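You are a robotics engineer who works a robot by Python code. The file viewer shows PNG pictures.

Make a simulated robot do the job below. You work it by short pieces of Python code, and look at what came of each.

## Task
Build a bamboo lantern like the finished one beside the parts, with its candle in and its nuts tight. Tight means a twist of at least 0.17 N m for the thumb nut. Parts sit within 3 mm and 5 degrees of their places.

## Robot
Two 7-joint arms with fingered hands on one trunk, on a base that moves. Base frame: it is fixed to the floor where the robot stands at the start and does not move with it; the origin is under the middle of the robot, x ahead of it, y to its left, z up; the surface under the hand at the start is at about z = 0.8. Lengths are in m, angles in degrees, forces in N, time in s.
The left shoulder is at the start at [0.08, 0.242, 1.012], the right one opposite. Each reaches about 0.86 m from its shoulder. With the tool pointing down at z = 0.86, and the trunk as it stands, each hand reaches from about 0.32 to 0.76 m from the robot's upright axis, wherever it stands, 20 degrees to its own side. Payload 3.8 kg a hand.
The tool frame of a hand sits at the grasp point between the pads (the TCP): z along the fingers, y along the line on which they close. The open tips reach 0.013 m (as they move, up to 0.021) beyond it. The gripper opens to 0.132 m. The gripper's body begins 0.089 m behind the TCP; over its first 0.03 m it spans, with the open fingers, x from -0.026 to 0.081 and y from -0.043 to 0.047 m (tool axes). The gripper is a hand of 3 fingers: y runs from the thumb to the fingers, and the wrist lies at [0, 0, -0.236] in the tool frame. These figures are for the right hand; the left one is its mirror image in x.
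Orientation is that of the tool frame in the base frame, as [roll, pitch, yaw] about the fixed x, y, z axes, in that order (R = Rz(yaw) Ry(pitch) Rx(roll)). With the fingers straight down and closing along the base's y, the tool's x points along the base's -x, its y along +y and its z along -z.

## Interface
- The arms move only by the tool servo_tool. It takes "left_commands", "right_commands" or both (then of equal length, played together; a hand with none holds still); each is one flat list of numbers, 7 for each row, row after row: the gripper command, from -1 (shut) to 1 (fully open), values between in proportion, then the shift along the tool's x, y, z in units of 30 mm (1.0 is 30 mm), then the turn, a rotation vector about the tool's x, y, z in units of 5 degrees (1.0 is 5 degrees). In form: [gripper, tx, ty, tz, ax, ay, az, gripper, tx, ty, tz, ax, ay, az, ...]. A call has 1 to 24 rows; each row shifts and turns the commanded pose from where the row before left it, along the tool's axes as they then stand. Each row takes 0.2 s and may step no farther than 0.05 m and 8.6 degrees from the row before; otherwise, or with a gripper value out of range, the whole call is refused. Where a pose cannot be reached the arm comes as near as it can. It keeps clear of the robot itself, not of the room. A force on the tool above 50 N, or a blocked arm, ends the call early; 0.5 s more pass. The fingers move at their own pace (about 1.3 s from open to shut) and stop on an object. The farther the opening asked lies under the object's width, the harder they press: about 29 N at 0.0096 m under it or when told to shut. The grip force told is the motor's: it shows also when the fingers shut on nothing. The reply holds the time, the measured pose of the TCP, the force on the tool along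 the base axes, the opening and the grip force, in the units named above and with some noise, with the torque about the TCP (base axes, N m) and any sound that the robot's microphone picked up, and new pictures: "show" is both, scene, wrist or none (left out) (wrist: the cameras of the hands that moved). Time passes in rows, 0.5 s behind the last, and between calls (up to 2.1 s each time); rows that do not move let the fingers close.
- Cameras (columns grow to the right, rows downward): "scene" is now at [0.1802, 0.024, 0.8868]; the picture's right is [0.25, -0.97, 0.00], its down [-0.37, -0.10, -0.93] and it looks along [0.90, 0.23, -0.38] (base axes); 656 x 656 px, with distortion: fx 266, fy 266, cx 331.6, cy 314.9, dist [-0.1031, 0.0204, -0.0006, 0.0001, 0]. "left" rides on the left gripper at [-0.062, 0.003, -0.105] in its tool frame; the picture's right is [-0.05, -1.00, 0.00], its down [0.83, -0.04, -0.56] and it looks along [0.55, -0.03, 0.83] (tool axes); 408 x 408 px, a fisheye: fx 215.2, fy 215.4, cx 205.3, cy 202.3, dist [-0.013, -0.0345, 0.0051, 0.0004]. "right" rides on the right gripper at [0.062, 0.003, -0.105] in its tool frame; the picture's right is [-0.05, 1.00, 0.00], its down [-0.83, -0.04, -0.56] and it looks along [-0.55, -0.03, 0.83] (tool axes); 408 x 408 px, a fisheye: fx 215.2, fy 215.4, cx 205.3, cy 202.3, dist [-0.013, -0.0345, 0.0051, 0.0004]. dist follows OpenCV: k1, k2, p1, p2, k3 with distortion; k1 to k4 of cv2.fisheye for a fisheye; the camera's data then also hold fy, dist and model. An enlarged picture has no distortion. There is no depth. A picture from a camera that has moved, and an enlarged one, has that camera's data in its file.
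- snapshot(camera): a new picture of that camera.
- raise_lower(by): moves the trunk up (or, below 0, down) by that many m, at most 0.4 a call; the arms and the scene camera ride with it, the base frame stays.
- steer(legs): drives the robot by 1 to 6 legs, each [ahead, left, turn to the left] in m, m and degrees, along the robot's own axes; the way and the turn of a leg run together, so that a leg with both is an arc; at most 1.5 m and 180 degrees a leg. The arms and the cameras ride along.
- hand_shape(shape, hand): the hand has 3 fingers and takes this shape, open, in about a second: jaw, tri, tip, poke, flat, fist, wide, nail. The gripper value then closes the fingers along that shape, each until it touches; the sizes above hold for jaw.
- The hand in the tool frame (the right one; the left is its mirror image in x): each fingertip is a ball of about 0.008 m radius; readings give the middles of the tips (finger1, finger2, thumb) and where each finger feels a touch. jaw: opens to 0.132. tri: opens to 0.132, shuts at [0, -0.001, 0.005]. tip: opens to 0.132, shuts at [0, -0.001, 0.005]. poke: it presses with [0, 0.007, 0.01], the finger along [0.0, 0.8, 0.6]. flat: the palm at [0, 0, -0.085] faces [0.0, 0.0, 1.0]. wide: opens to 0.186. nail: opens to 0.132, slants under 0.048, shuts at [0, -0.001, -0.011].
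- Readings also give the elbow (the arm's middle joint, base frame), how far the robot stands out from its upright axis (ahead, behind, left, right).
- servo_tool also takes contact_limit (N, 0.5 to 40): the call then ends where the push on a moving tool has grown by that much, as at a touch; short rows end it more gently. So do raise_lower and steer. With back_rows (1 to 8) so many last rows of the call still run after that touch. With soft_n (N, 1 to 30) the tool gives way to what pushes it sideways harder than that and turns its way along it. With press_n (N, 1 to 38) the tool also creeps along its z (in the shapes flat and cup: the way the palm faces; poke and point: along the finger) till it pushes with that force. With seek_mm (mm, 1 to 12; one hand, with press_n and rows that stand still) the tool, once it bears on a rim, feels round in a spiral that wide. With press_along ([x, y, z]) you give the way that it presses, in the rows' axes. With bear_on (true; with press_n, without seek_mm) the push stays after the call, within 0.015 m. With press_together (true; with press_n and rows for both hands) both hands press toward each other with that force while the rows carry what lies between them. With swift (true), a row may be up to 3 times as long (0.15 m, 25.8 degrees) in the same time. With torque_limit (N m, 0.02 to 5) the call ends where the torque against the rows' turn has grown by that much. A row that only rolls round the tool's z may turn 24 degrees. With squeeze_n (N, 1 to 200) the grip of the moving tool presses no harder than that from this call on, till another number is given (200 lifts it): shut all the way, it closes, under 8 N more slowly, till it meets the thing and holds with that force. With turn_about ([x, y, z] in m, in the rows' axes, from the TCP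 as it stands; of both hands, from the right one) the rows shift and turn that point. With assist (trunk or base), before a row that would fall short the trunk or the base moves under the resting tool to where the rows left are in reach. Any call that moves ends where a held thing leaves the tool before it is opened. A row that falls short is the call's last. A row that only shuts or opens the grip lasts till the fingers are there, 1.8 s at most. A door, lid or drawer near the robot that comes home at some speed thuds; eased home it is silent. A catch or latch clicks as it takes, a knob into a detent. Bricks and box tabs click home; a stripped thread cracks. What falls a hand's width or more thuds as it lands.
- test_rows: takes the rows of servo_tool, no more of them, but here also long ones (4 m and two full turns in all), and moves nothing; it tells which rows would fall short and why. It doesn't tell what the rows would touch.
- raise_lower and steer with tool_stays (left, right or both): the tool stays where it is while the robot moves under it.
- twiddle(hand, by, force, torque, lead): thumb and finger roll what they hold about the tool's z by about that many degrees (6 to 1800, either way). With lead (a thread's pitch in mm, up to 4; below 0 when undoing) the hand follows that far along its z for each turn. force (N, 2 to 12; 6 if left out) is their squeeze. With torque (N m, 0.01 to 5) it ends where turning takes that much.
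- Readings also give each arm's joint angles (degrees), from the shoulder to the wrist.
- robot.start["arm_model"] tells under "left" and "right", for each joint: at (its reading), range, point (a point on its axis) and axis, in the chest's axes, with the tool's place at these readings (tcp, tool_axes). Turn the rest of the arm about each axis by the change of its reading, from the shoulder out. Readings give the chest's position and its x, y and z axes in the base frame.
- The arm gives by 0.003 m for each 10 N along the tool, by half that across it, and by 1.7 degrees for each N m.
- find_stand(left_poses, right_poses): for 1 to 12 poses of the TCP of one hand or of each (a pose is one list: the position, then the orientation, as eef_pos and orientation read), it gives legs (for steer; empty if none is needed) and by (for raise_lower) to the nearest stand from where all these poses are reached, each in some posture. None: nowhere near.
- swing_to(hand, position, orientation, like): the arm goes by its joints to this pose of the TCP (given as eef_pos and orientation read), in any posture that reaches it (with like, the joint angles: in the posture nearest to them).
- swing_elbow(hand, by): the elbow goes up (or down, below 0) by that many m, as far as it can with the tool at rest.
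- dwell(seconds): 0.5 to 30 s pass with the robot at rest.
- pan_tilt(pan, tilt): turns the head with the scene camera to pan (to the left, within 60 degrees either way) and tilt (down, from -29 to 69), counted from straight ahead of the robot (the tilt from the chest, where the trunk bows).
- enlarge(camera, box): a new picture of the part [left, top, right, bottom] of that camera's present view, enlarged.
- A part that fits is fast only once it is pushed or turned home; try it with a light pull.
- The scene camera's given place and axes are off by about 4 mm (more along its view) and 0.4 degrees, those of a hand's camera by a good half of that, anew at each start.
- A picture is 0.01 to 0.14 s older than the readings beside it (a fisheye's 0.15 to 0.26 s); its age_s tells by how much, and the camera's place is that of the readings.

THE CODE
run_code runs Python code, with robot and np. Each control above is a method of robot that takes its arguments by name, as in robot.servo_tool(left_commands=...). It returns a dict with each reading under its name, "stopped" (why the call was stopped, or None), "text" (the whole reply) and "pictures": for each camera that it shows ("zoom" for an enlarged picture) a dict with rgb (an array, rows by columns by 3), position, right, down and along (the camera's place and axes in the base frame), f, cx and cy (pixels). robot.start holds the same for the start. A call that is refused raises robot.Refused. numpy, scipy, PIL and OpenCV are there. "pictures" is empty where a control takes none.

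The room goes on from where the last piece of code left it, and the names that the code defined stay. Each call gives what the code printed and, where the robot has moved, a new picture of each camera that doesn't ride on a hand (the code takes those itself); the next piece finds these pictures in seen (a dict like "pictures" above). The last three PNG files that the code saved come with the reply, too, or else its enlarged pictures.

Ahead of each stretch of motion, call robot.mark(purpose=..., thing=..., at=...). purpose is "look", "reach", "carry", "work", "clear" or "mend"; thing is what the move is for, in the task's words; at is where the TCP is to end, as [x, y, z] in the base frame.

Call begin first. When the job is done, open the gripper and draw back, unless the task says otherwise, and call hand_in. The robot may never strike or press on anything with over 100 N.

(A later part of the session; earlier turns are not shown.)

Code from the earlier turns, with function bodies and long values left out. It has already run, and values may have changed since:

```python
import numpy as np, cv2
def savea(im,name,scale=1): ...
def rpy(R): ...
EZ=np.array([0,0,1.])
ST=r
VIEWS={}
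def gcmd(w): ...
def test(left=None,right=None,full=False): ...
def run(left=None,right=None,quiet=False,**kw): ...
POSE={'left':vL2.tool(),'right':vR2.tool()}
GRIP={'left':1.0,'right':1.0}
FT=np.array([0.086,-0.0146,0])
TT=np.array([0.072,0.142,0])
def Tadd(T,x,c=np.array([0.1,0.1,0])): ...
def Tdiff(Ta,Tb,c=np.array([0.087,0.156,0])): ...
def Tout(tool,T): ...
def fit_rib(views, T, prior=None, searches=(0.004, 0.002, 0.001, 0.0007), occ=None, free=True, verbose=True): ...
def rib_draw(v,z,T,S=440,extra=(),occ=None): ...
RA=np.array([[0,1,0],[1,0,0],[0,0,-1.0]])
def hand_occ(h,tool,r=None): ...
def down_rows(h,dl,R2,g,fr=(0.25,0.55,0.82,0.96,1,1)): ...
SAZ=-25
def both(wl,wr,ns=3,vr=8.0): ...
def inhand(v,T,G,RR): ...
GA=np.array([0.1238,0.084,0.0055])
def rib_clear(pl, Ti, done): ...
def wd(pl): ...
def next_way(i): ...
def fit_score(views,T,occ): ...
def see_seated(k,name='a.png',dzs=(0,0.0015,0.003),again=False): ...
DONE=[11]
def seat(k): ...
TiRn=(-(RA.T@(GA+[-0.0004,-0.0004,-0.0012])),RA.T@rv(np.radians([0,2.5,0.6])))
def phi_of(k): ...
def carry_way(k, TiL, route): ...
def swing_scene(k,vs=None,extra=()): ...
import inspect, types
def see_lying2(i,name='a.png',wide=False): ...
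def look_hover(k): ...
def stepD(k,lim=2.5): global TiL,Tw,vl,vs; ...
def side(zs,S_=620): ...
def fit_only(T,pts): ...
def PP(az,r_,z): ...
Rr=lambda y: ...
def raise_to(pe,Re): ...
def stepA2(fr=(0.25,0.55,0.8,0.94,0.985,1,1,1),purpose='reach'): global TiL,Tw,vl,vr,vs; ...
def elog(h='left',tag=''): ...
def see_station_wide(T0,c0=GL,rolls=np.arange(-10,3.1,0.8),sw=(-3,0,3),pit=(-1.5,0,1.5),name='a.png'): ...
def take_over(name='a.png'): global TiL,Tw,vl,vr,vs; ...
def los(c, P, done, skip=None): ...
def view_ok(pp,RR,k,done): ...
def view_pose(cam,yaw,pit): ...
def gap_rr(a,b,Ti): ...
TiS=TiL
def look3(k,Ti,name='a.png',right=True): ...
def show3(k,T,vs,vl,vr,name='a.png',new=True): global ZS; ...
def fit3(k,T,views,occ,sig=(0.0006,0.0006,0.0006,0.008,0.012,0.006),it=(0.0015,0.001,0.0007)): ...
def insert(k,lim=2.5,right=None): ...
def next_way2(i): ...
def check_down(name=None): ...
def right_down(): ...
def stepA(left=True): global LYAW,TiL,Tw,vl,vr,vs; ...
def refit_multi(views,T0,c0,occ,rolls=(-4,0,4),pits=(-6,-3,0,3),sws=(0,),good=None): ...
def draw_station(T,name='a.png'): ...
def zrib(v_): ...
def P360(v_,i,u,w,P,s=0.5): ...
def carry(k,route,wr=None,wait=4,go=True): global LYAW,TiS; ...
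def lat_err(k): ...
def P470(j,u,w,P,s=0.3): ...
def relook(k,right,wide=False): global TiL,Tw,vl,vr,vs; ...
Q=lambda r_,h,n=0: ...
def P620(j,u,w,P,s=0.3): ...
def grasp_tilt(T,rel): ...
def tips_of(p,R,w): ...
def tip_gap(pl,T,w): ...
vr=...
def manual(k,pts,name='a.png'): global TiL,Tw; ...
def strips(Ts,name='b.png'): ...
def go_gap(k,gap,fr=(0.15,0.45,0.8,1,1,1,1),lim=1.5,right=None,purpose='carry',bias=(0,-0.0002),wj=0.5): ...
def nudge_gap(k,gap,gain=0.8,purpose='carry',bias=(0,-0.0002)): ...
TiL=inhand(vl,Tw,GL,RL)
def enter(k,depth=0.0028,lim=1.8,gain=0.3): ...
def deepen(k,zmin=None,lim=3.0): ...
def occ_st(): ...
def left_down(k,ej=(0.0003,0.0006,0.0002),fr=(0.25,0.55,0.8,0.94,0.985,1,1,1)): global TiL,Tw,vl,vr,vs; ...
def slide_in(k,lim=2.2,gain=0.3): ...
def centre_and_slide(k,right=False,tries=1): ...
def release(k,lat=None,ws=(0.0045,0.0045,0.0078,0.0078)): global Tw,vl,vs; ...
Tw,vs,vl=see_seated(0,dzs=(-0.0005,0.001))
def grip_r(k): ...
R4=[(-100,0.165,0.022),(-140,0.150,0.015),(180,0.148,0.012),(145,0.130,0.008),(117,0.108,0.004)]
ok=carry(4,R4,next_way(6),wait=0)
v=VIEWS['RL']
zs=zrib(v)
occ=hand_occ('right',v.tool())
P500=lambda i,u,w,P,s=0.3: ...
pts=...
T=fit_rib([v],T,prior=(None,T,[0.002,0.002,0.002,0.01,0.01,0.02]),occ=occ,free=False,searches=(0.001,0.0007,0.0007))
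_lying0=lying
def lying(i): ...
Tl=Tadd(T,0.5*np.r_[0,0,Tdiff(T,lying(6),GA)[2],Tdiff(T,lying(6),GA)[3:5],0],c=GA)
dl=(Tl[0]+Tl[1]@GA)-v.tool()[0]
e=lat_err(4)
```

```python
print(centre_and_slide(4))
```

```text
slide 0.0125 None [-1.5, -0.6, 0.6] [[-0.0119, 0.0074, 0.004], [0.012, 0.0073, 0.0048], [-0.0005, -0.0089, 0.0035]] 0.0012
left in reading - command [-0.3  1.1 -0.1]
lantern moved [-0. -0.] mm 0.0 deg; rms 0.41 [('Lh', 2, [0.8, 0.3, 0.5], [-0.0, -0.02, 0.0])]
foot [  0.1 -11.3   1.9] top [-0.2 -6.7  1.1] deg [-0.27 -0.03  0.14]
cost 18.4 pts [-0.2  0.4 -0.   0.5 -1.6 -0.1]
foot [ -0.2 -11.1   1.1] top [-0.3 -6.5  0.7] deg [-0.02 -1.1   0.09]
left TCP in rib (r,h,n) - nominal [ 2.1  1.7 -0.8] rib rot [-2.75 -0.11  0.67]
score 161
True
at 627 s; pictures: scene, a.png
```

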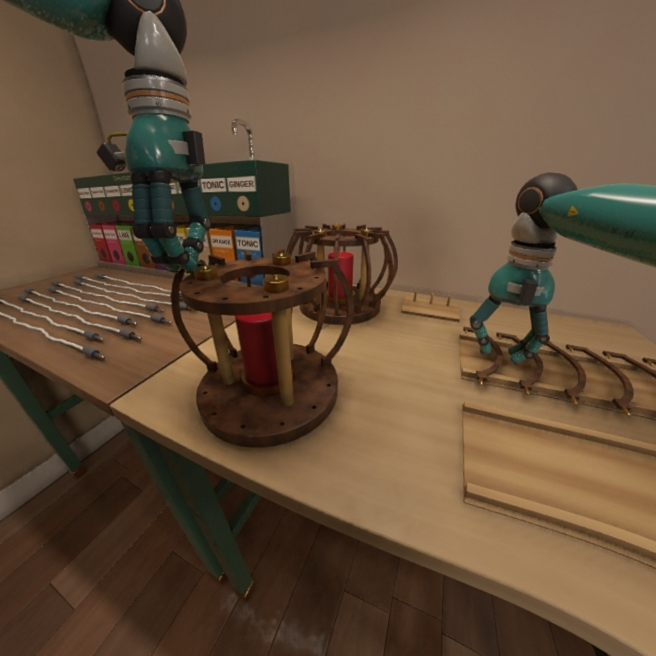

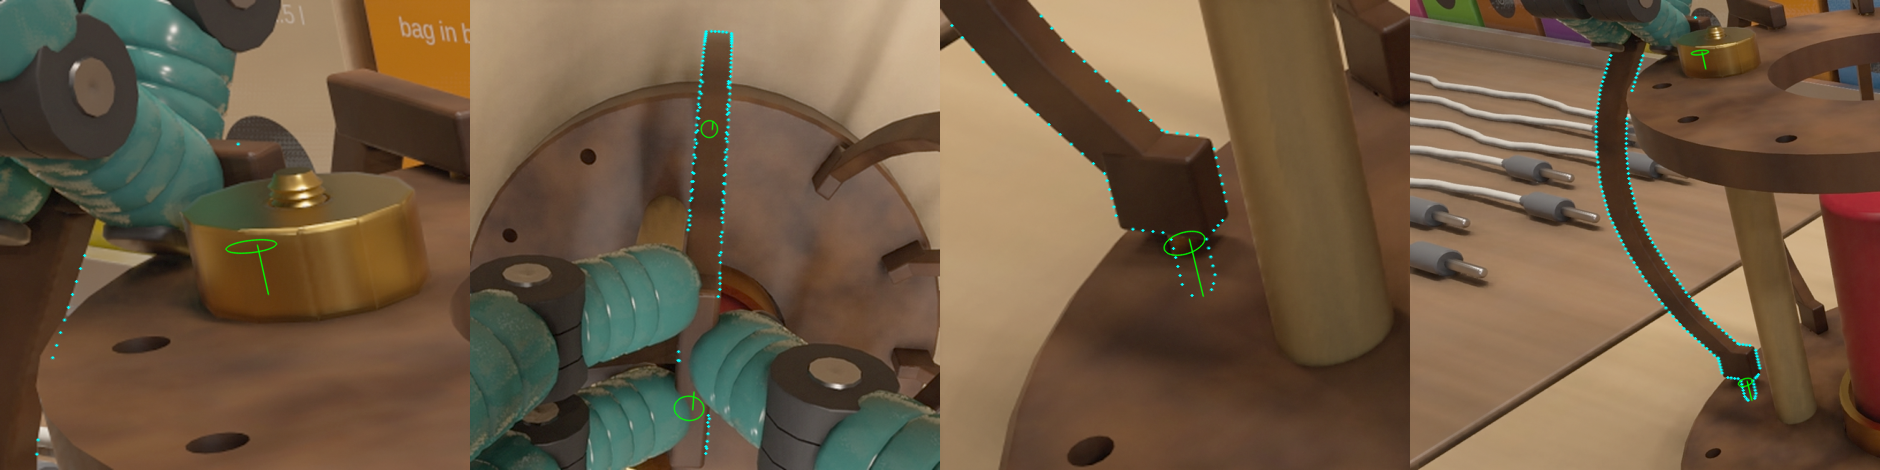

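```python
def release(k,ws=(0.0045,0.0045,0.0078,0.0078),bias=-0.0004):
    global Tw,vs,vl
    p,R=POSE['left']; pt,Rt=vl.tool(); S=seat(k); g0=GRIP['left']
    lat0=-((pt+Rt@np.array([0,-0.0005,0.004])-S[0])@S[1][:,2]); lat1=-((Tw[0]+Tw[1]@np.array([0.092,0.156,0])-S[0])@S[1][:,2])
    lat=float(np.clip(0.45*(lat0+lat1)+bias,-0.0018,0.0012)); q=p+lat*S[1][:,2]; g=gcmd(0.013 if k in (0,4,8) else 0.016)
    a=([(p+0.7*(q-p),R,g0)] if abs(lat)>0.0007 else [])+[(q,R,gcmd(w)) for w in ws]+[(q+d*EZ,R,g) for d in (0.0005,0.003,0.009,0.013,0.014,0.014)]
    robot.mark(purpose='clear',thing='rib',at=list(a[-1][0]))
    r=run(left=a,quiet=True); print('lat',np.round(np.array([lat0,lat1,lat])*1000,1),r['stopped'],r['left_ft_force'],r.get('sound'))
    Tw,vs,vl=see_seated(k,dzs=(-0.0005,0.001,0.0025,0.004)); swing_scene(k,vs)
    if k not in DONE: DONE.append(k)
    return Tdiff(seat(k),Tw)
d=release(4)
```

```text
lat [-0.5 -1.1 -1.1] None [-0.9, -0.7, 0.3] None
lantern moved [-0.02  0.01] mm 0.0 deg; rms 0.14 [('Sh', 11, [0.0, -0.0, 0.0], [-0.01, -0.01, -0.0])]
rib fit [('scene', 188, 173, 0.12, 11, [0.1, -0.1, -0.0], [-0.0, -0.01, 0.02]), ('left', 262, 245, 0.08, 3, [0.6, -0.9, -0.1], [0.01, 0.0, -0.05])] sd foot,top [[0.2, 0.13, 0.16], [0.18, 0.13, 0.16]]
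off seat: top pin (r,h,n) [ 0.2  0.  -0.2] foot [-0.4 -0.   0.4] deg [-0.3  0.6 -0.2]
4 scene swing [-0.3  0.2 -0.1] [-0.   0.1 -0.6] [30, 32, 35, 40, 46, 60, 97, 77, 49, 41, 38, 41, 40]
at 630 s; pictures: scene, a.png
```

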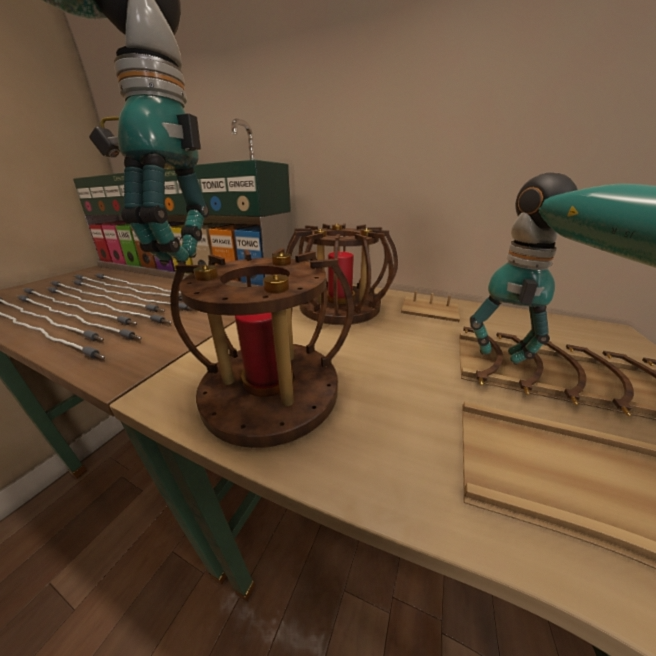

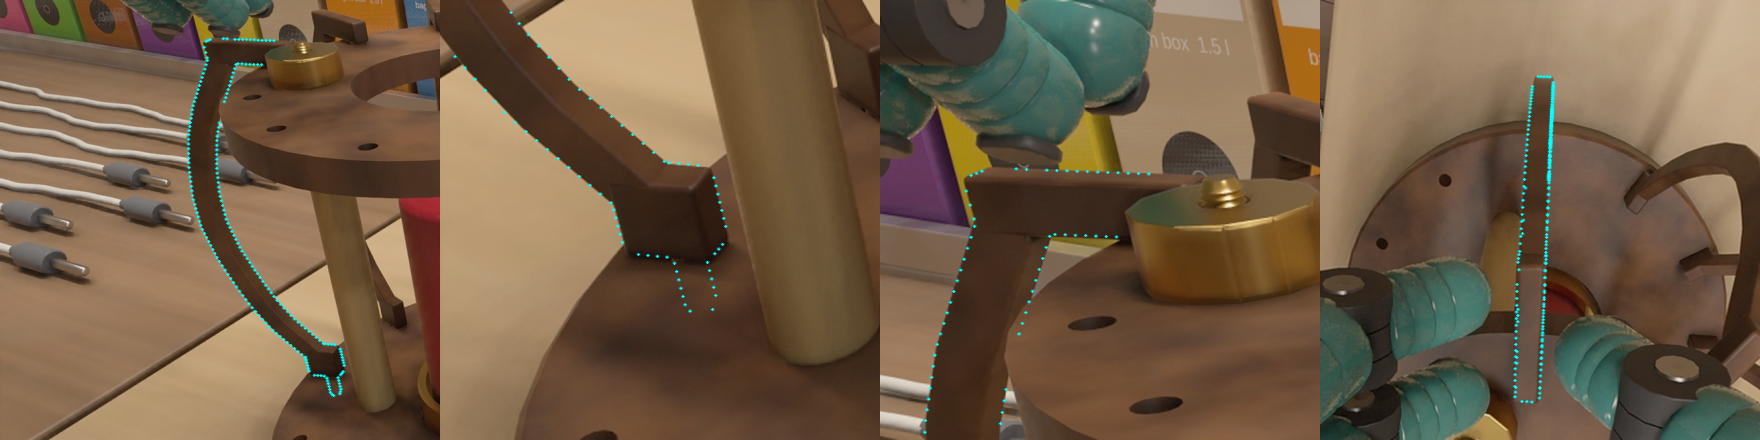

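```python
ok=check_down() and stepA(); print(ok)
if ok: print('score',fit_score([vs,vl,vr],Tw,occ_st()))
```

```text
right TCP in rib (r,h,n) - nominal [-0.3  0.4  0.4] rib rot [ 0.17  0.11 -0.08]
rows 24 | every row is in reach
right 0.0051 3.9 [[0.0107, 0.0049, 0.0057], [-0.0087, 0.0062, 0.0049], [0.0004, -0.0017, 0.0036]]
t 636.8 stopped: None
  left [0.3354 0.1894 1.0703] [-180.    -0.2  154.9] F [0.2, 0.8, 0.3] T [0.03, 0.03, 0.01] w 0.0289 f 0.1 q [113.3, 19.0, -72.6, 69.6, -77.2, 95.3, -63.9]
  right [0.364  0.1666 0.9607] [-98.5 -89.1 -19.2] F [-0.4, -0.5, 0.8] T [0.02, -0.03, 0.02] w 0.0037 f 1.2 q [6.7, 42.4, -20.5, 124.7, -147.9, 11.2, -82.7]
  > left_mean force: [0.01, 0.01, 0.02]
  > right_mean force: [-0.12, 0.14, -0.08]
  > right_touch: [[0.012, 0.0069, 0.006], [-0.0097, 0.0053, 0.0064], [0.0001, -0.0016, 0.0052]]
  > left joints allow a turn about the tool's z of: [110.0, -270.0]
  > right joints allow a turn about the tool's z of: [200.0, -100.0]
False
at 637 s; pictures: scene, 4105_zoom.png, 4106_zoom.png, 4107_zoom.png
```

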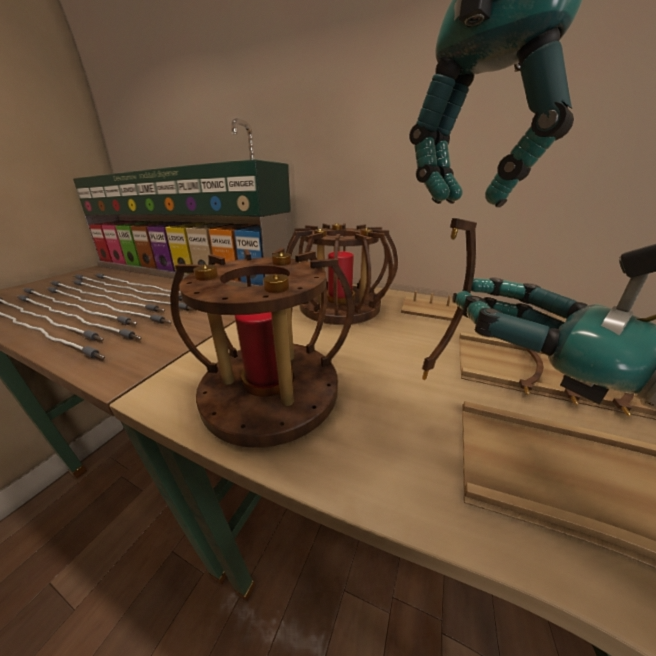

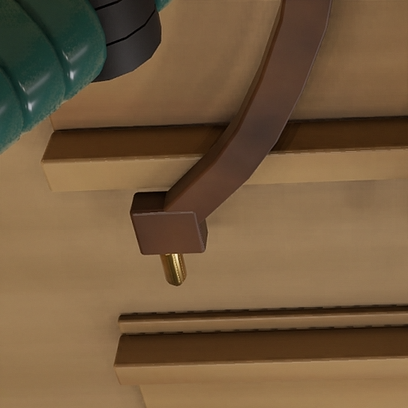

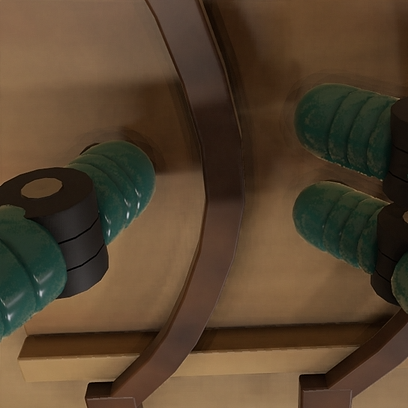

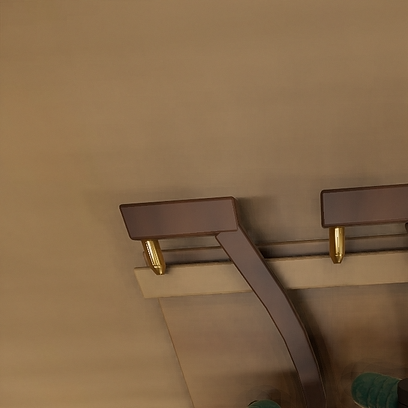

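```python
LYAW=SAZ
Tw,vs,vl,vr=see_station_wide(Tout(POSE['right'],TiRn),c0=GA,rolls=np.arange(-3,5.1,1.0),sw=(0,),pit=(-5,-4,-3,-2,-1,0,1)); inhand(vr,Tw,GA,RA); print('score',fit_score([vs,vl,vr],Tw,occ_st()),ST['right_fingertips'])
```

```text
[[148.0, 2.0, 0.0, -3.0], [154.5, 3.0, 0.0, -2.0], [168.3, 2.0, 0.0, -4.0]]
rib fit [('scene', 146, 71, 0.33, 10, [0.2, 0.0, 0.1], [-0.02, 0.0, 0.03]), ('left', 151, 138, 0.08, 1, [0.1, -0.8, -0.3], [0.01, 0.05, 0.01]), ('right', 277, 171, 0.21, 2, [0.0, 0.1, 1.3], [0.02, -0.05, -0.07])] sd foot,top [[0.22, 0.13, 0.17], [0.25, 0.13, 0.21]]
right TCP in rib (r,h,n) - nominal [-2.4 -0.7  2.2] rib rot [ 0.13 -1.76 -6.27]
score 411.95995446936854 [[0.0125, 0.0134, 0.0069], [-0.0122, 0.0124, 0.0059], [0.0001, -0.0097, 0.0039]]
at 637 s; pictures: a.png
```

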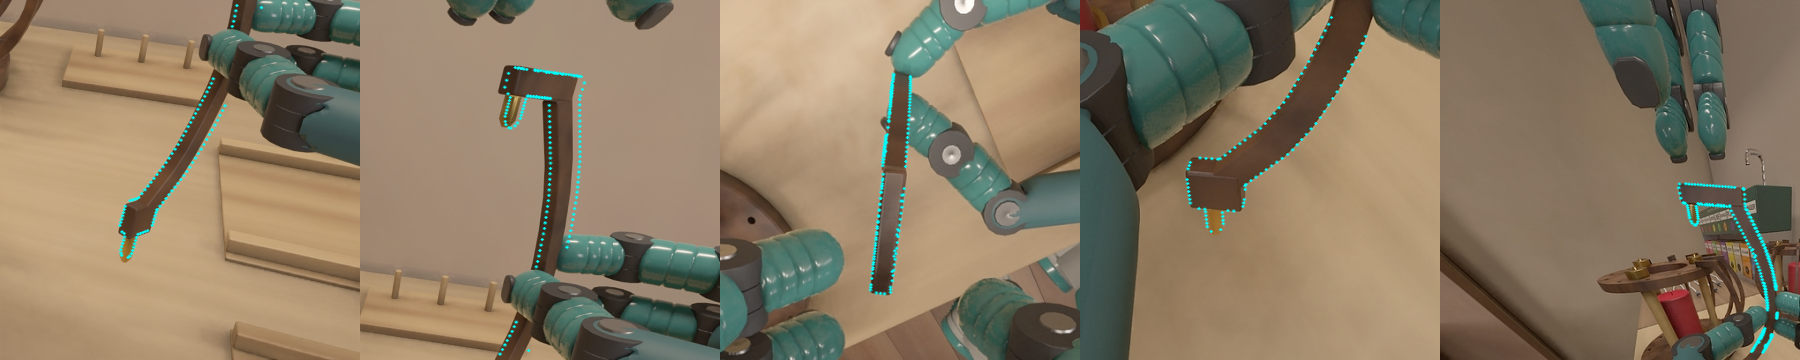

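```python
Tw=Tadd(Tw,np.r_[0,0,0,np.radians(-0.8),0,0],c=GA)
ok=left_down(5,fr=(0.25,0.55,0.8,0.95,1,1,1)); print(ok,ST['right_fingertips'],ST.get('right_touch'),ST['right_finger_force']); inhand(vr,Tw,GA,RA);
```

```text
rows 7 | every row is in reach
left grasp reading - command [-0.8  0.1 -0.2]
rib fit [('scene', 211, 82, 0.4, 10, [-0.4, -0.1, 0.2], [0.0, -0.02, -0.05]), ('left', 177, 118, 0.23, 3, [0.4, 0.1, -0.1], [0.09, -0.03, 0.06]), ('right', 195, 139, 0.17, 3, [0.1, 2.4, 0.7], [-0.06, -0.06, -0.02])] sd foot,top [[0.2, 0.13, 0.15], [0.23, 0.13, 0.17]]
left TCP in rib (r,h,n) - nominal [-2.6  0.9  1.8] rib rot [-0.03 -1.08 -0.81]
off target [-1.4  0.3  1.5] score 369
True [[0.0123, 0.0135, 0.0061], [-0.0115, 0.0113, 0.0048], [0.0001, -0.0097, 0.0039]] [[0.011, 0.0058, 0.0058], [-0.0089, 0.0049, 0.0065], [-0.0001, -0.003, 0.0062]] 2.4
right TCP in rib (r,h,n) - nominal [-2.3 -0.5  1.7] rib rot [-0.75 -2.78 -6.91]
at 639 s; pictures: scene, a.png
```

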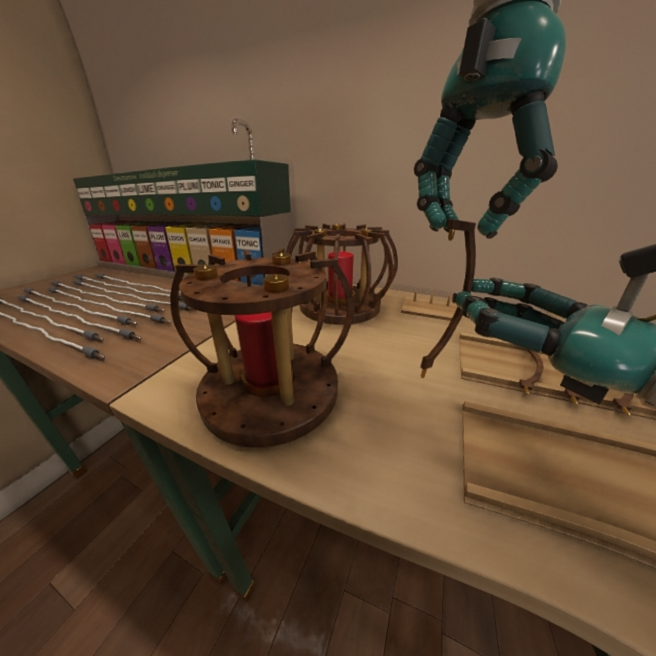

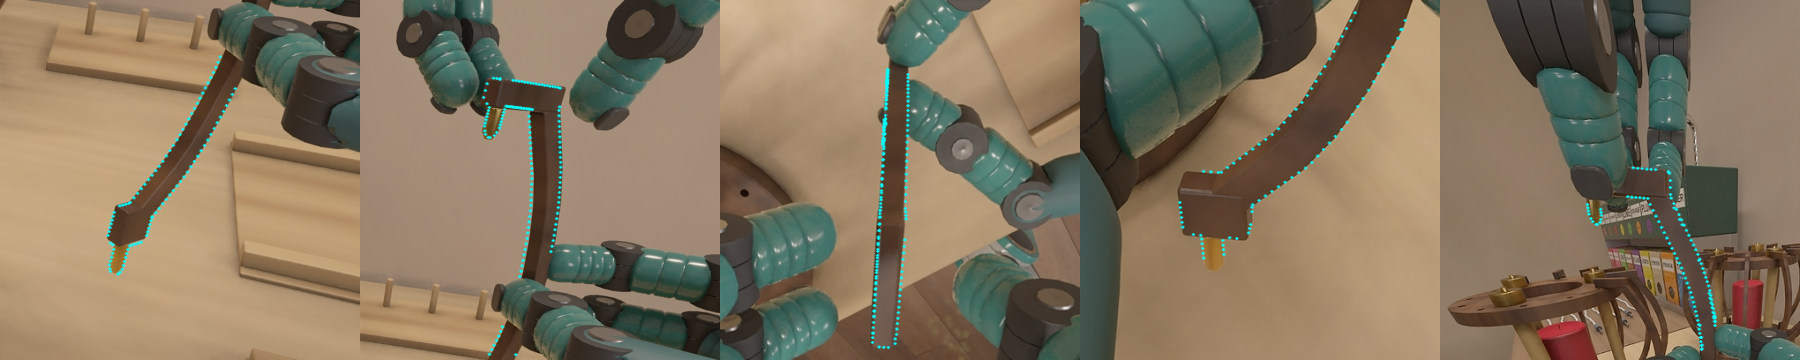

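```python
ok=take_over(); print(ok)
R5=[(-100,0.165,0.022),(-140,0.150,0.015),(185,0.142,0.012),(158,0.120,0.007),(144,0.105,0.004)]
if ok: carry(5,R5,next_way(7),wait=0,go=False)
```

```text
left 0.003 12.0 [[-0.0119, 0.003, 0.0043], [0.0106, 0.0021, 0.0053], [0.0003, -0.0041, 0.0049]] [1.0, -0.4, -0.1] [0.5, -0.5, 0.1]
[[162.6, -2.6, 0.0, 1.0], [172.9, -3.4, 0.0, 1.0], [176.1, -1.8, -2.0, 1.0]]
rib fit [('scene', 170, 162, 0.13, 10, [-0.1, -0.0, 0.1], [-0.0, -0.02, -0.01]), ('left', 138, 129, 0.13, 1, [0.4, 0.1, -0.2], [0.03, 0.01, 0.01]), ('right', 243, 156, 0.22, 3, [0.2, 1.6, 0.6], [-0.01, -0.02, -0.03])] sd foot,top [[0.16, 0.13, 0.15], [0.2, 0.12, 0.18]]
left TCP in rib (r,h,n) - nominal [-2.6 -0.2 -0.7] rib rot [-1.69  1.45 -0.39]
[[-0.0123, 0.0093, 0.0051], [0.0123, 0.0076, 0.0052], [0.0, -0.0099, 0.004]] [[-0.0123, 0.0035, 0.0052], [0.0103, 0.0018, 0.0052], [0.0, -0.0043, 0.0044]] 0.0031 11.9
True
bow 0.0
30 [68, 68, 65, 62, 59, 56, 54, 51, 49, 46, 37, 32, 31, 31, 35, 40, 40, 40, 38, 33, 27, 23, 17, 8, 6, 5, 5, 5, 5, 5] [8, 23, 35, 41, 56, 71] 8
rows 30 | every row is in reach
at 642 s; pictures: scene, a.png
```

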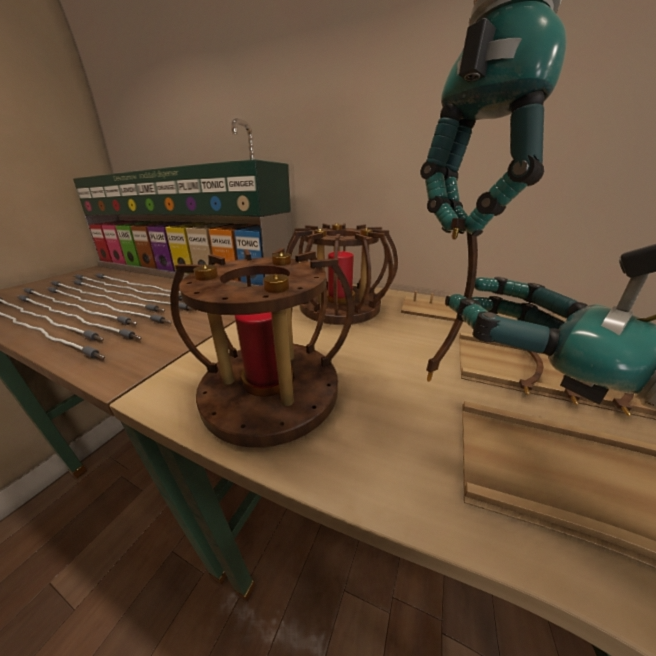

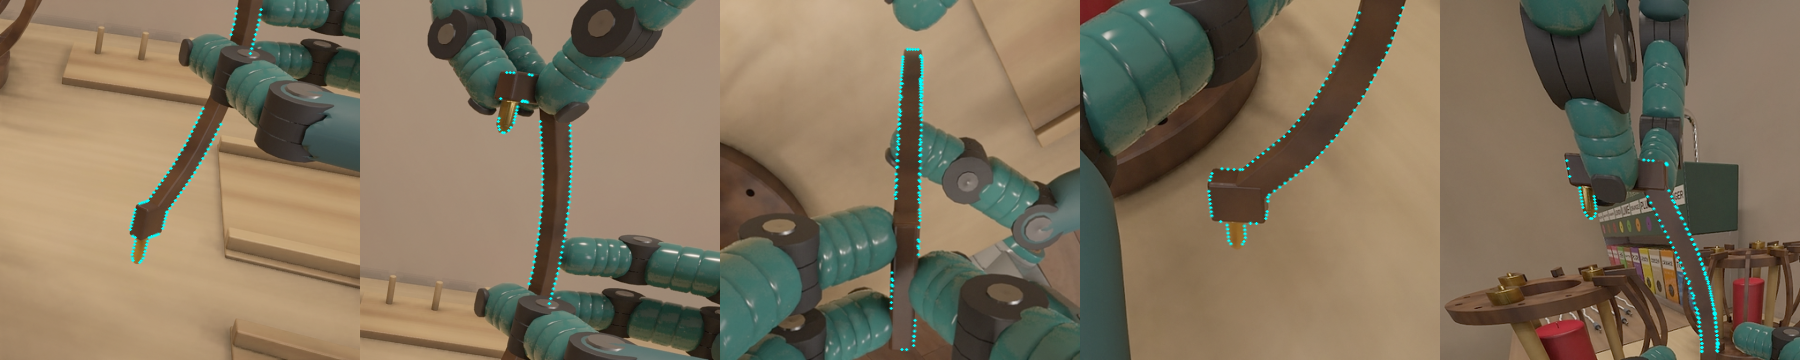

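```python
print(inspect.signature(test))
def carry(k,route,wr=None,go=True,vr_=8.0):
    global LYAW,TiS
    wl_,ph=carry_way(k,TiL,route); a,b=both(wl_,wr,ns=3,vr=8.0)
    c=rib_clear(a,TiL,DONE); gr=gap_rr(a,b,TiL) if b else [99]; print(len(a),c,gr[:6],min(gr))
    if min(c)<3 or min(c[:-8] or [9])<7 or min(gr)<3 or not test(left=a,right=b): return False
    kw={}
    if len(a)>25:
        for vr_ in np.arange(8.5,14,0.5):
            a,b=both(wl_,wr,ns=3,vr=vr_)
            if len(a)<=24: break
        kw={'swift':True}; print('swift',vr_,len(a),rib_clear(a,TiL,DONE))
        if len(a)>24: return False
    else: a=a[:24]; b=b[:24] if b else None
    if not go: return False
    TiS=TiL; robot.mark(purpose='carry',thing='rib',at=list(ph)); r=run(left=a,right=b,quiet=True,**kw); LYAW=phi_of(k)
    print(r['stopped'],'q',r['left_joint angles'],r['left_fingertips'],r['left_gripper_width'],r['left_finger_force']); elog('left','hover')
    return not r['stopped']
import dis, io
s=io.StringIO(); dis.dis(run,file=s); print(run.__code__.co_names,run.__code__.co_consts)
carry(5,R5,next_way(7),go=False)
```

```text
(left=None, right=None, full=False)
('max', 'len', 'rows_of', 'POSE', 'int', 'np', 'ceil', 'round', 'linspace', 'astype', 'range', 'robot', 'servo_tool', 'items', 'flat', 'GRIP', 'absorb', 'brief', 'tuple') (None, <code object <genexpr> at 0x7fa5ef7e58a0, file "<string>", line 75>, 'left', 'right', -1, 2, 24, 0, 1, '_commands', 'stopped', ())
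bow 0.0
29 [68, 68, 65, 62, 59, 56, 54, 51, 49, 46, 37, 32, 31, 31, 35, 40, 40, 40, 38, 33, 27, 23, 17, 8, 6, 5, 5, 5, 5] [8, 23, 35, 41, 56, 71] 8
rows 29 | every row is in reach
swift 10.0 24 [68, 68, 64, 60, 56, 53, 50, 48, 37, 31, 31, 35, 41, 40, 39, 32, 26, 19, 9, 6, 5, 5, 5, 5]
at 642 s; pictures: scene
```

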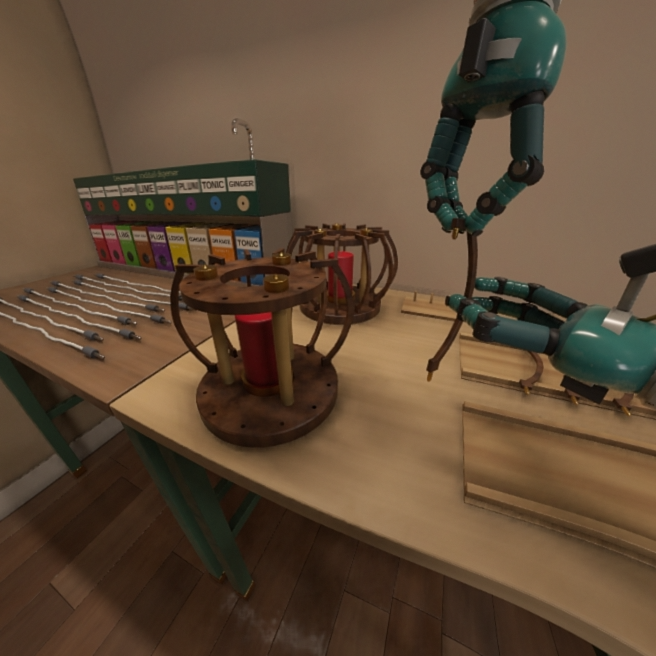

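```python
ok=carry(5,R5,next_way(7)); print(ok)
if ok: Tl,dl=see_lying2(7,'b.png'); print(dl,ST['right_joint angles']); relook(5,False); print(np.round(lat_err(5),4))
```

```text
bow 0.0
29 [68, 68, 65, 62, 59, 56, 54, 51, 49, 46, 37, 32, 31, 31, 35, 40, 40, 40, 38, 33, 27, 23, 17, 8, 6, 5, 5, 5, 5] [8, 23, 35, 41, 56, 71] 8
rows 29 | every row is in reach
swift 10.0 24 [68, 68, 64, 60, 56, 53, 50, 48, 37, 31, 31, 35, 41, 40, 39, 32, 26, 19, 9, 6, 5, 5, 5, 5]
None q [104.0, 65.8, -87.1, 105.7, -74.8, 81.7, 83.9] [[-0.0123, 0.0093, 0.0051], [0.0123, 0.0076, 0.0052], [0.0, -0.0099, 0.004]] 0.0031 12.0
left hover reading - command [ 0.6  2.3 -0.1]
True
[(167, 0, 0, -1.5), (155, 0, 0, 0.0), (121, 1.5, 0, 0.0), (97, -1.5, 0, 0.0), (94, -1.5, 0, -1.5)]
rib fit [('right', 297, 201, 0.17, 0, [0.0, 0.0, 0.0], [0.0, 0.0, 0.0])] sd foot,top [[0.08, 0.07, 0.19], [0.07, 0.06, 0.21]]
vs nominal [-0.6  0.  -0. ] [ 0.18  0.03 -0.19] score 228.74531429390927
[-0.0011  0.0006 -0.023 ] [56.6, 42.3, -26.9, 69.0, -126.0, 100.9, -51.9]
lantern moved [-0.  0.] mm -0.0 deg; rms 0.43 [('Lh', 3, [0.7, -0.1, 1.0], [-0.01, -0.02, 0.01])]
foot [2.2 6.6 3.3] top [ 2.1 11.2  2.4] deg [-0.32 -0.14  0.07]
cost 19.5 pts [-0.2 -0.4 -0.4 -1.5 -0.5 -0.1]
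foot [2.  6.4 5.2] top [ 2.  10.9  2.3] deg [-1.01 -0.52  0.04]
left TCP in rib (r,h,n) - nominal [-2.5  0.1 -0.4] rib rot [-2.39  1.08 -0.41]
score 193
[0.0056 0.003  0.0029 0.0064]
at 647 s; pictures: scene, b.png, a.png
```

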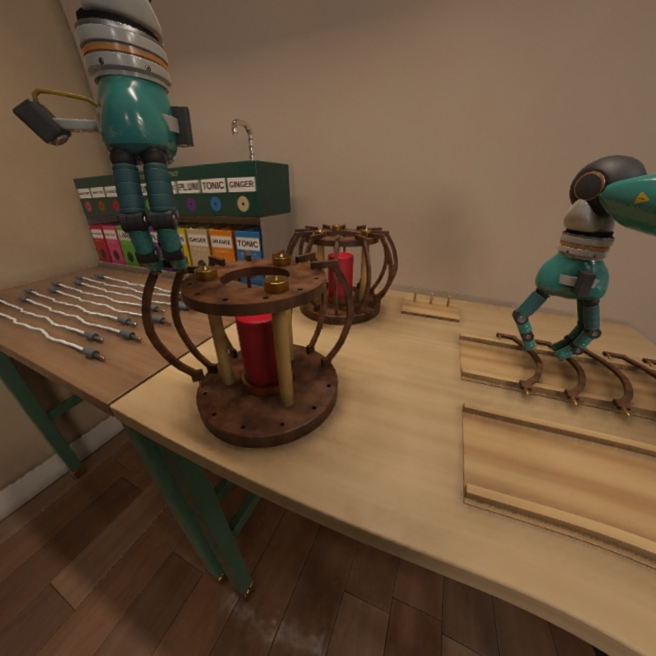

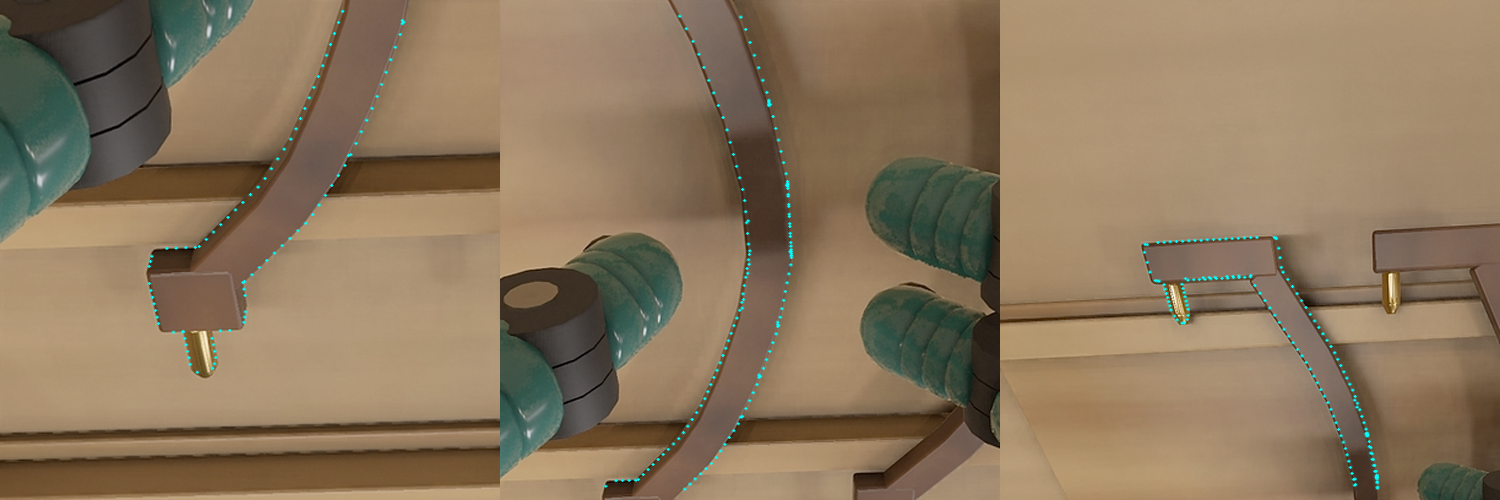

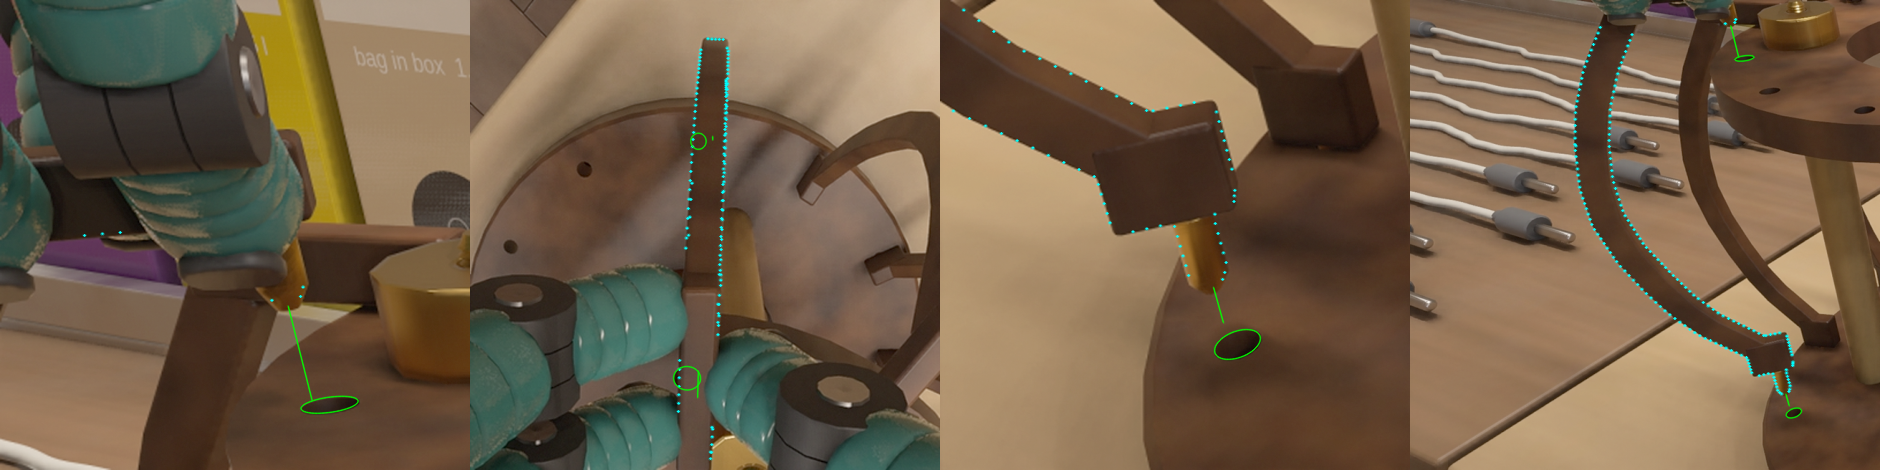

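```python
go_gap(5,0.002,fr=(0.2,0.55,0.85,1,1,1),right=down_rows('right',dl-0.0004*EZ,Tl[1]@RA,GRIP['right']),bias=(0,0),wj=0.5,lim=2.0); relook(5,False); e=lat_err(5); print(np.round(e,4))
```

```text
None [-0.5, 0.1, 0.4] [[-0.0123, 0.0093, 0.0051], [0.0123, 0.0076, 0.0052], [0.0, -0.0099, 0.004]] 0.0027 11.7
left gap reading - command [-0.1  0.  -0.5]
lantern moved [-0. -0.] mm 0.0 deg; rms 0.33 [('Lh', 3, [0.5, 0.6, 0.0], [0.02, -0.02, -0.0])]
foot [-0.9  1.2 -0.7] top [-0.5  5.8 -0.5] deg [ 0.07  0.04 -0.12]
cost 23.5 pts [-0.1 -0.   0.1  1.1  0.3 -0.6]
foot [-1.6  1.2 -2.2] top [-0.6  5.9 -0.5] deg [ 0.58  0.23 -0.31]
left TCP in rib (r,h,n) - nominal [-2.5  0.1 -0.5] rib rot [-1.88  1.25 -0.61]
score 184
[0.0027 0.0008 0.0019 0.0012]
at 649 s; pictures: scene, a.png
```

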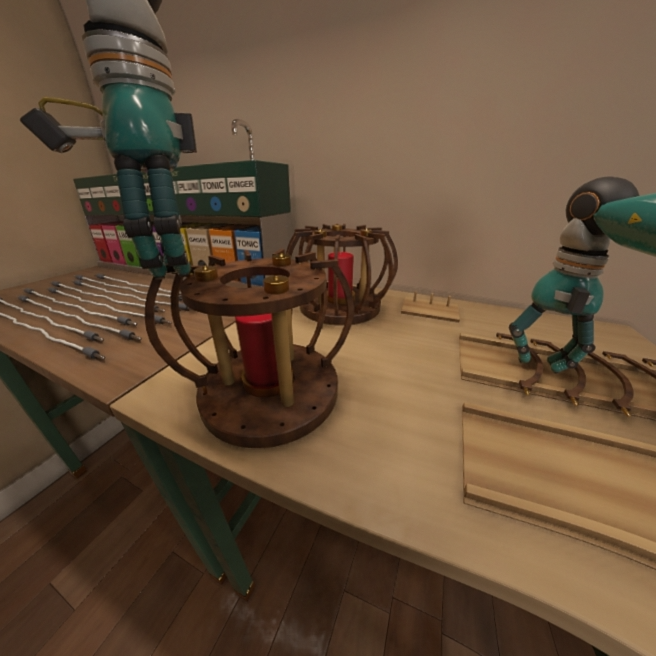

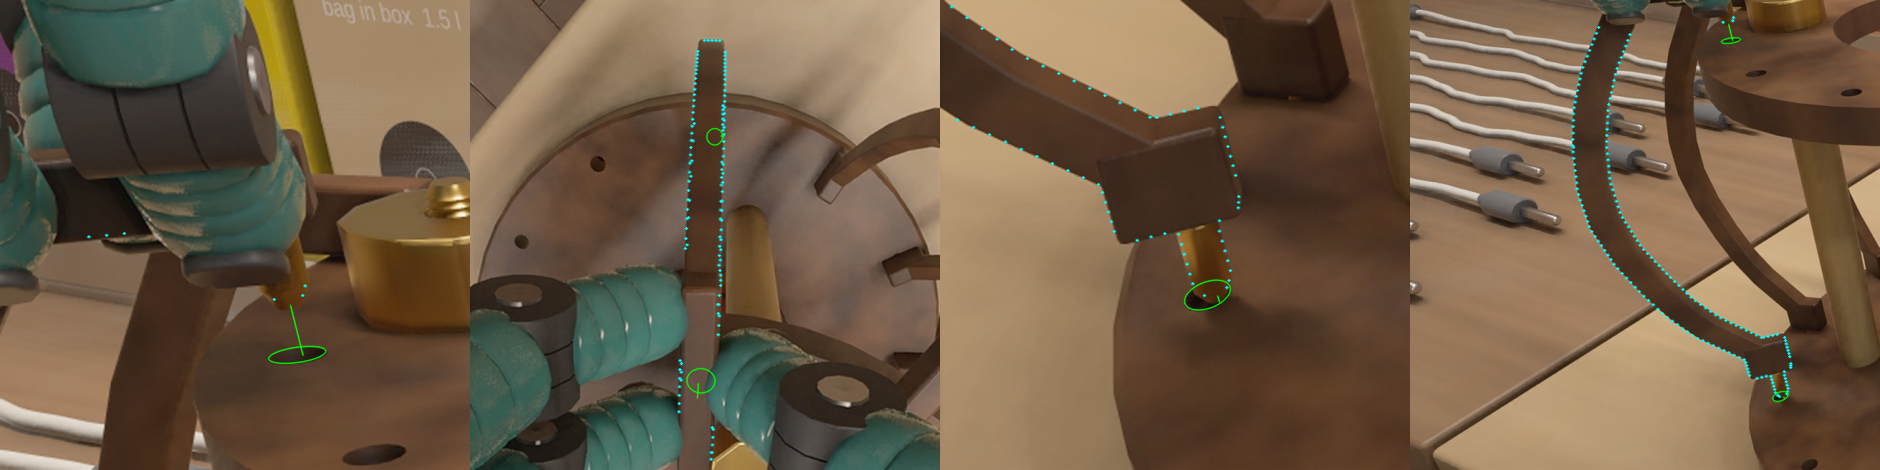

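```python
go_gap(5,0.0018,fr=(0.35,0.75,1,1,1,1),bias=(0,0),wj=0.2); relook(5,False); e=lat_err(5); print(np.round(e,4))
if e[0]<0.0016 and e[2]<0.0012: print(centre_and_slide(5))
```

```text
None [-0.6, 0.3, -0.5] [[-0.0123, 0.0093, 0.0051], [0.0123, 0.0076, 0.0052], [0.0, -0.0099, 0.004]] 0.0027 12.1
left gap reading - command [-0.3  0.5 -0.2]
lantern moved [-0. -0.] mm 0.0 deg; rms 0.31 [('Lh', 3, [0.5, 0.2, 0.2], [0.02, -0.03, -0.02])]
foot [-0.5  2.  -0.3] top [-0.2  6.6 -0.3] deg [-0.03  0.23 -0.1 ]
cost 21.7 pts [-0.1 -0.1 -0.1 -0.2  0.  -0.1]
foot [-0.7  1.9 -0.1] top [-0.2  6.6 -0.3] deg [-0.1   0.25 -0.13]
left TCP in rib (r,h,n) - nominal [-2.4  0.1 -0.4] rib rot [-1.95  1.27 -0.64]
score 186
[0.0007 0.0004 0.0005 0.0019]
slide 0.011 None [1.0, 0.0, 0.0] [[-0.0125, 0.0058, 0.004], [0.0123, 0.0059, 0.0036], [0.0005, -0.0072, 0.0031]] 0.0011
left in reading - command [-0.1  0.1 -0.2]
lantern moved [-0. -0.] mm 0.0 deg; rms 0.49 [('Lh', 3, [0.5, 0.7, 1.0], [0.01, -0.02, -0.0])]
foot [-0.7 -8.5  0.4] top [-0.3 -3.8  0.3] deg [-0.05  0.22 -0.1 ]
cost 14.1 pts [ 0.1  0.3 -0.2 -0.4  0.6 -0.1]
foot [-0.6 -8.3  0.9] top [-0.2 -3.6  0.4] deg [-0.24  0.61 -0.12]
left TCP in rib (r,h,n) - nominal [-2.5 -0.1 -0.3] rib rot [-2.14  1.65 -0.67]
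score 162
True
at 652 s; pictures: scene, a.png
```

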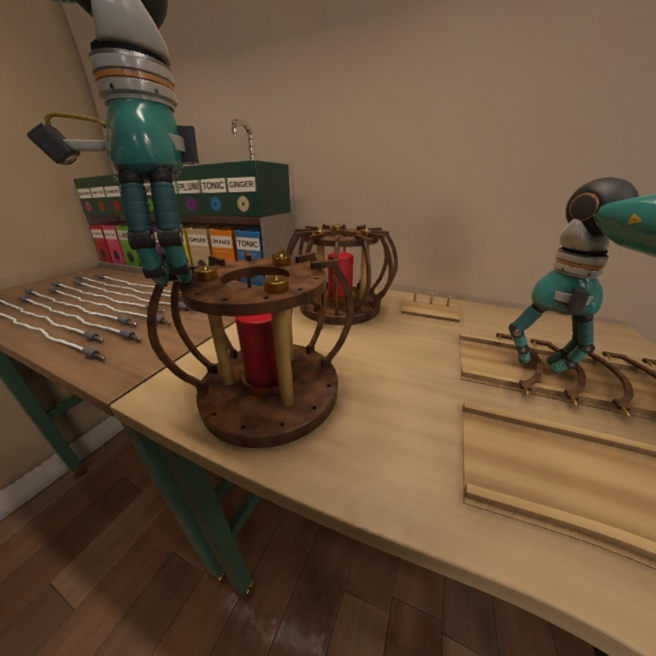

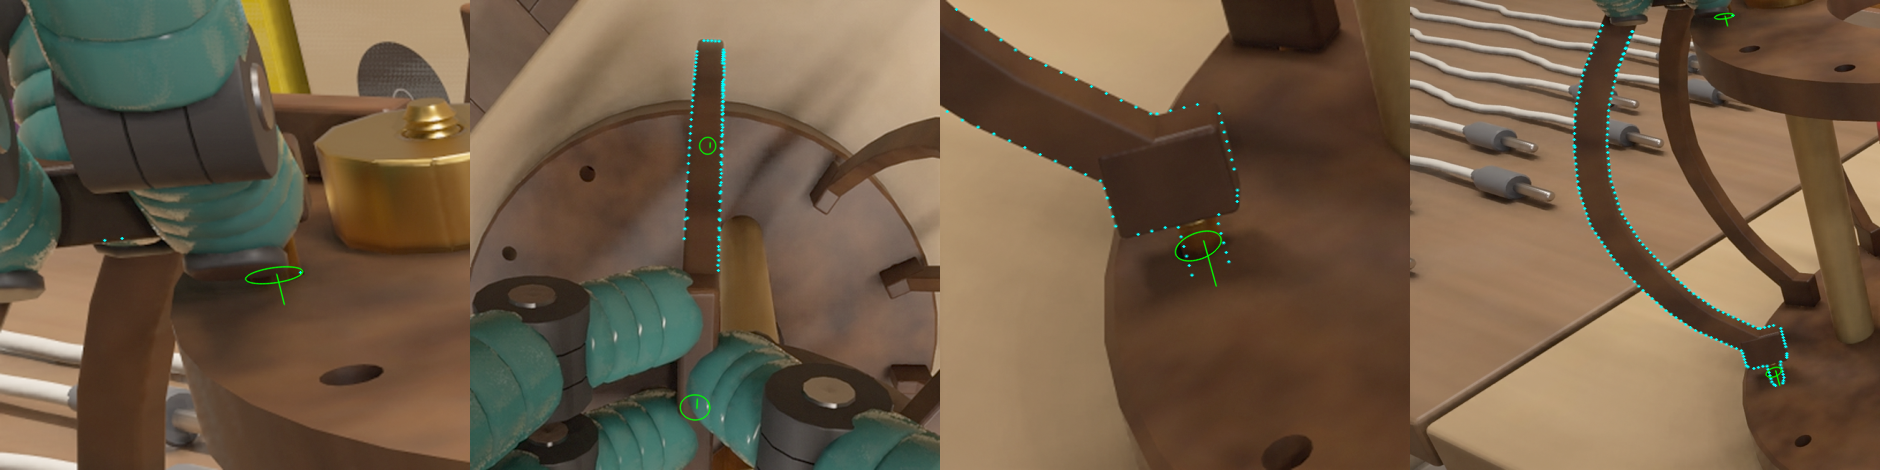

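```python
d=release(5)
```

```text
lat [-0.2 -0.1 -0.5] None [-0.2, 0.1, 0.2] None
lantern moved [-0.    0.06] mm 0.0 deg; rms 0.19 [('Sh', 10, [0.0, -0.0, -0.0], [-0.01, -0.01, -0.0])]
rib fit [('scene', 219, 179, 0.11, 10, [0.0, -0.1, -0.0], [-0.0, -0.01, 0.01]), ('left', 197, 159, 0.16, 3, [1.3, -0.2, 0.7], [0.0, -0.03, -0.03])] sd foot,top [[0.18, 0.13, 0.34], [0.13, 0.13, 0.19]]
off seat: top pin (r,h,n) [ 0.2  0.2 -0.5] foot [-0.5  0.1 -0.3] deg [-0.1 -0.3 -0.3]
5 scene swing [-0.1  0.1 -0.2] [-0.1  0.1 -0.7] [43, 48, 56, 65, 84, 108, 114, 109, 96, 91, 89, 93, 96]
at 655 s; pictures: scene, a.png
```

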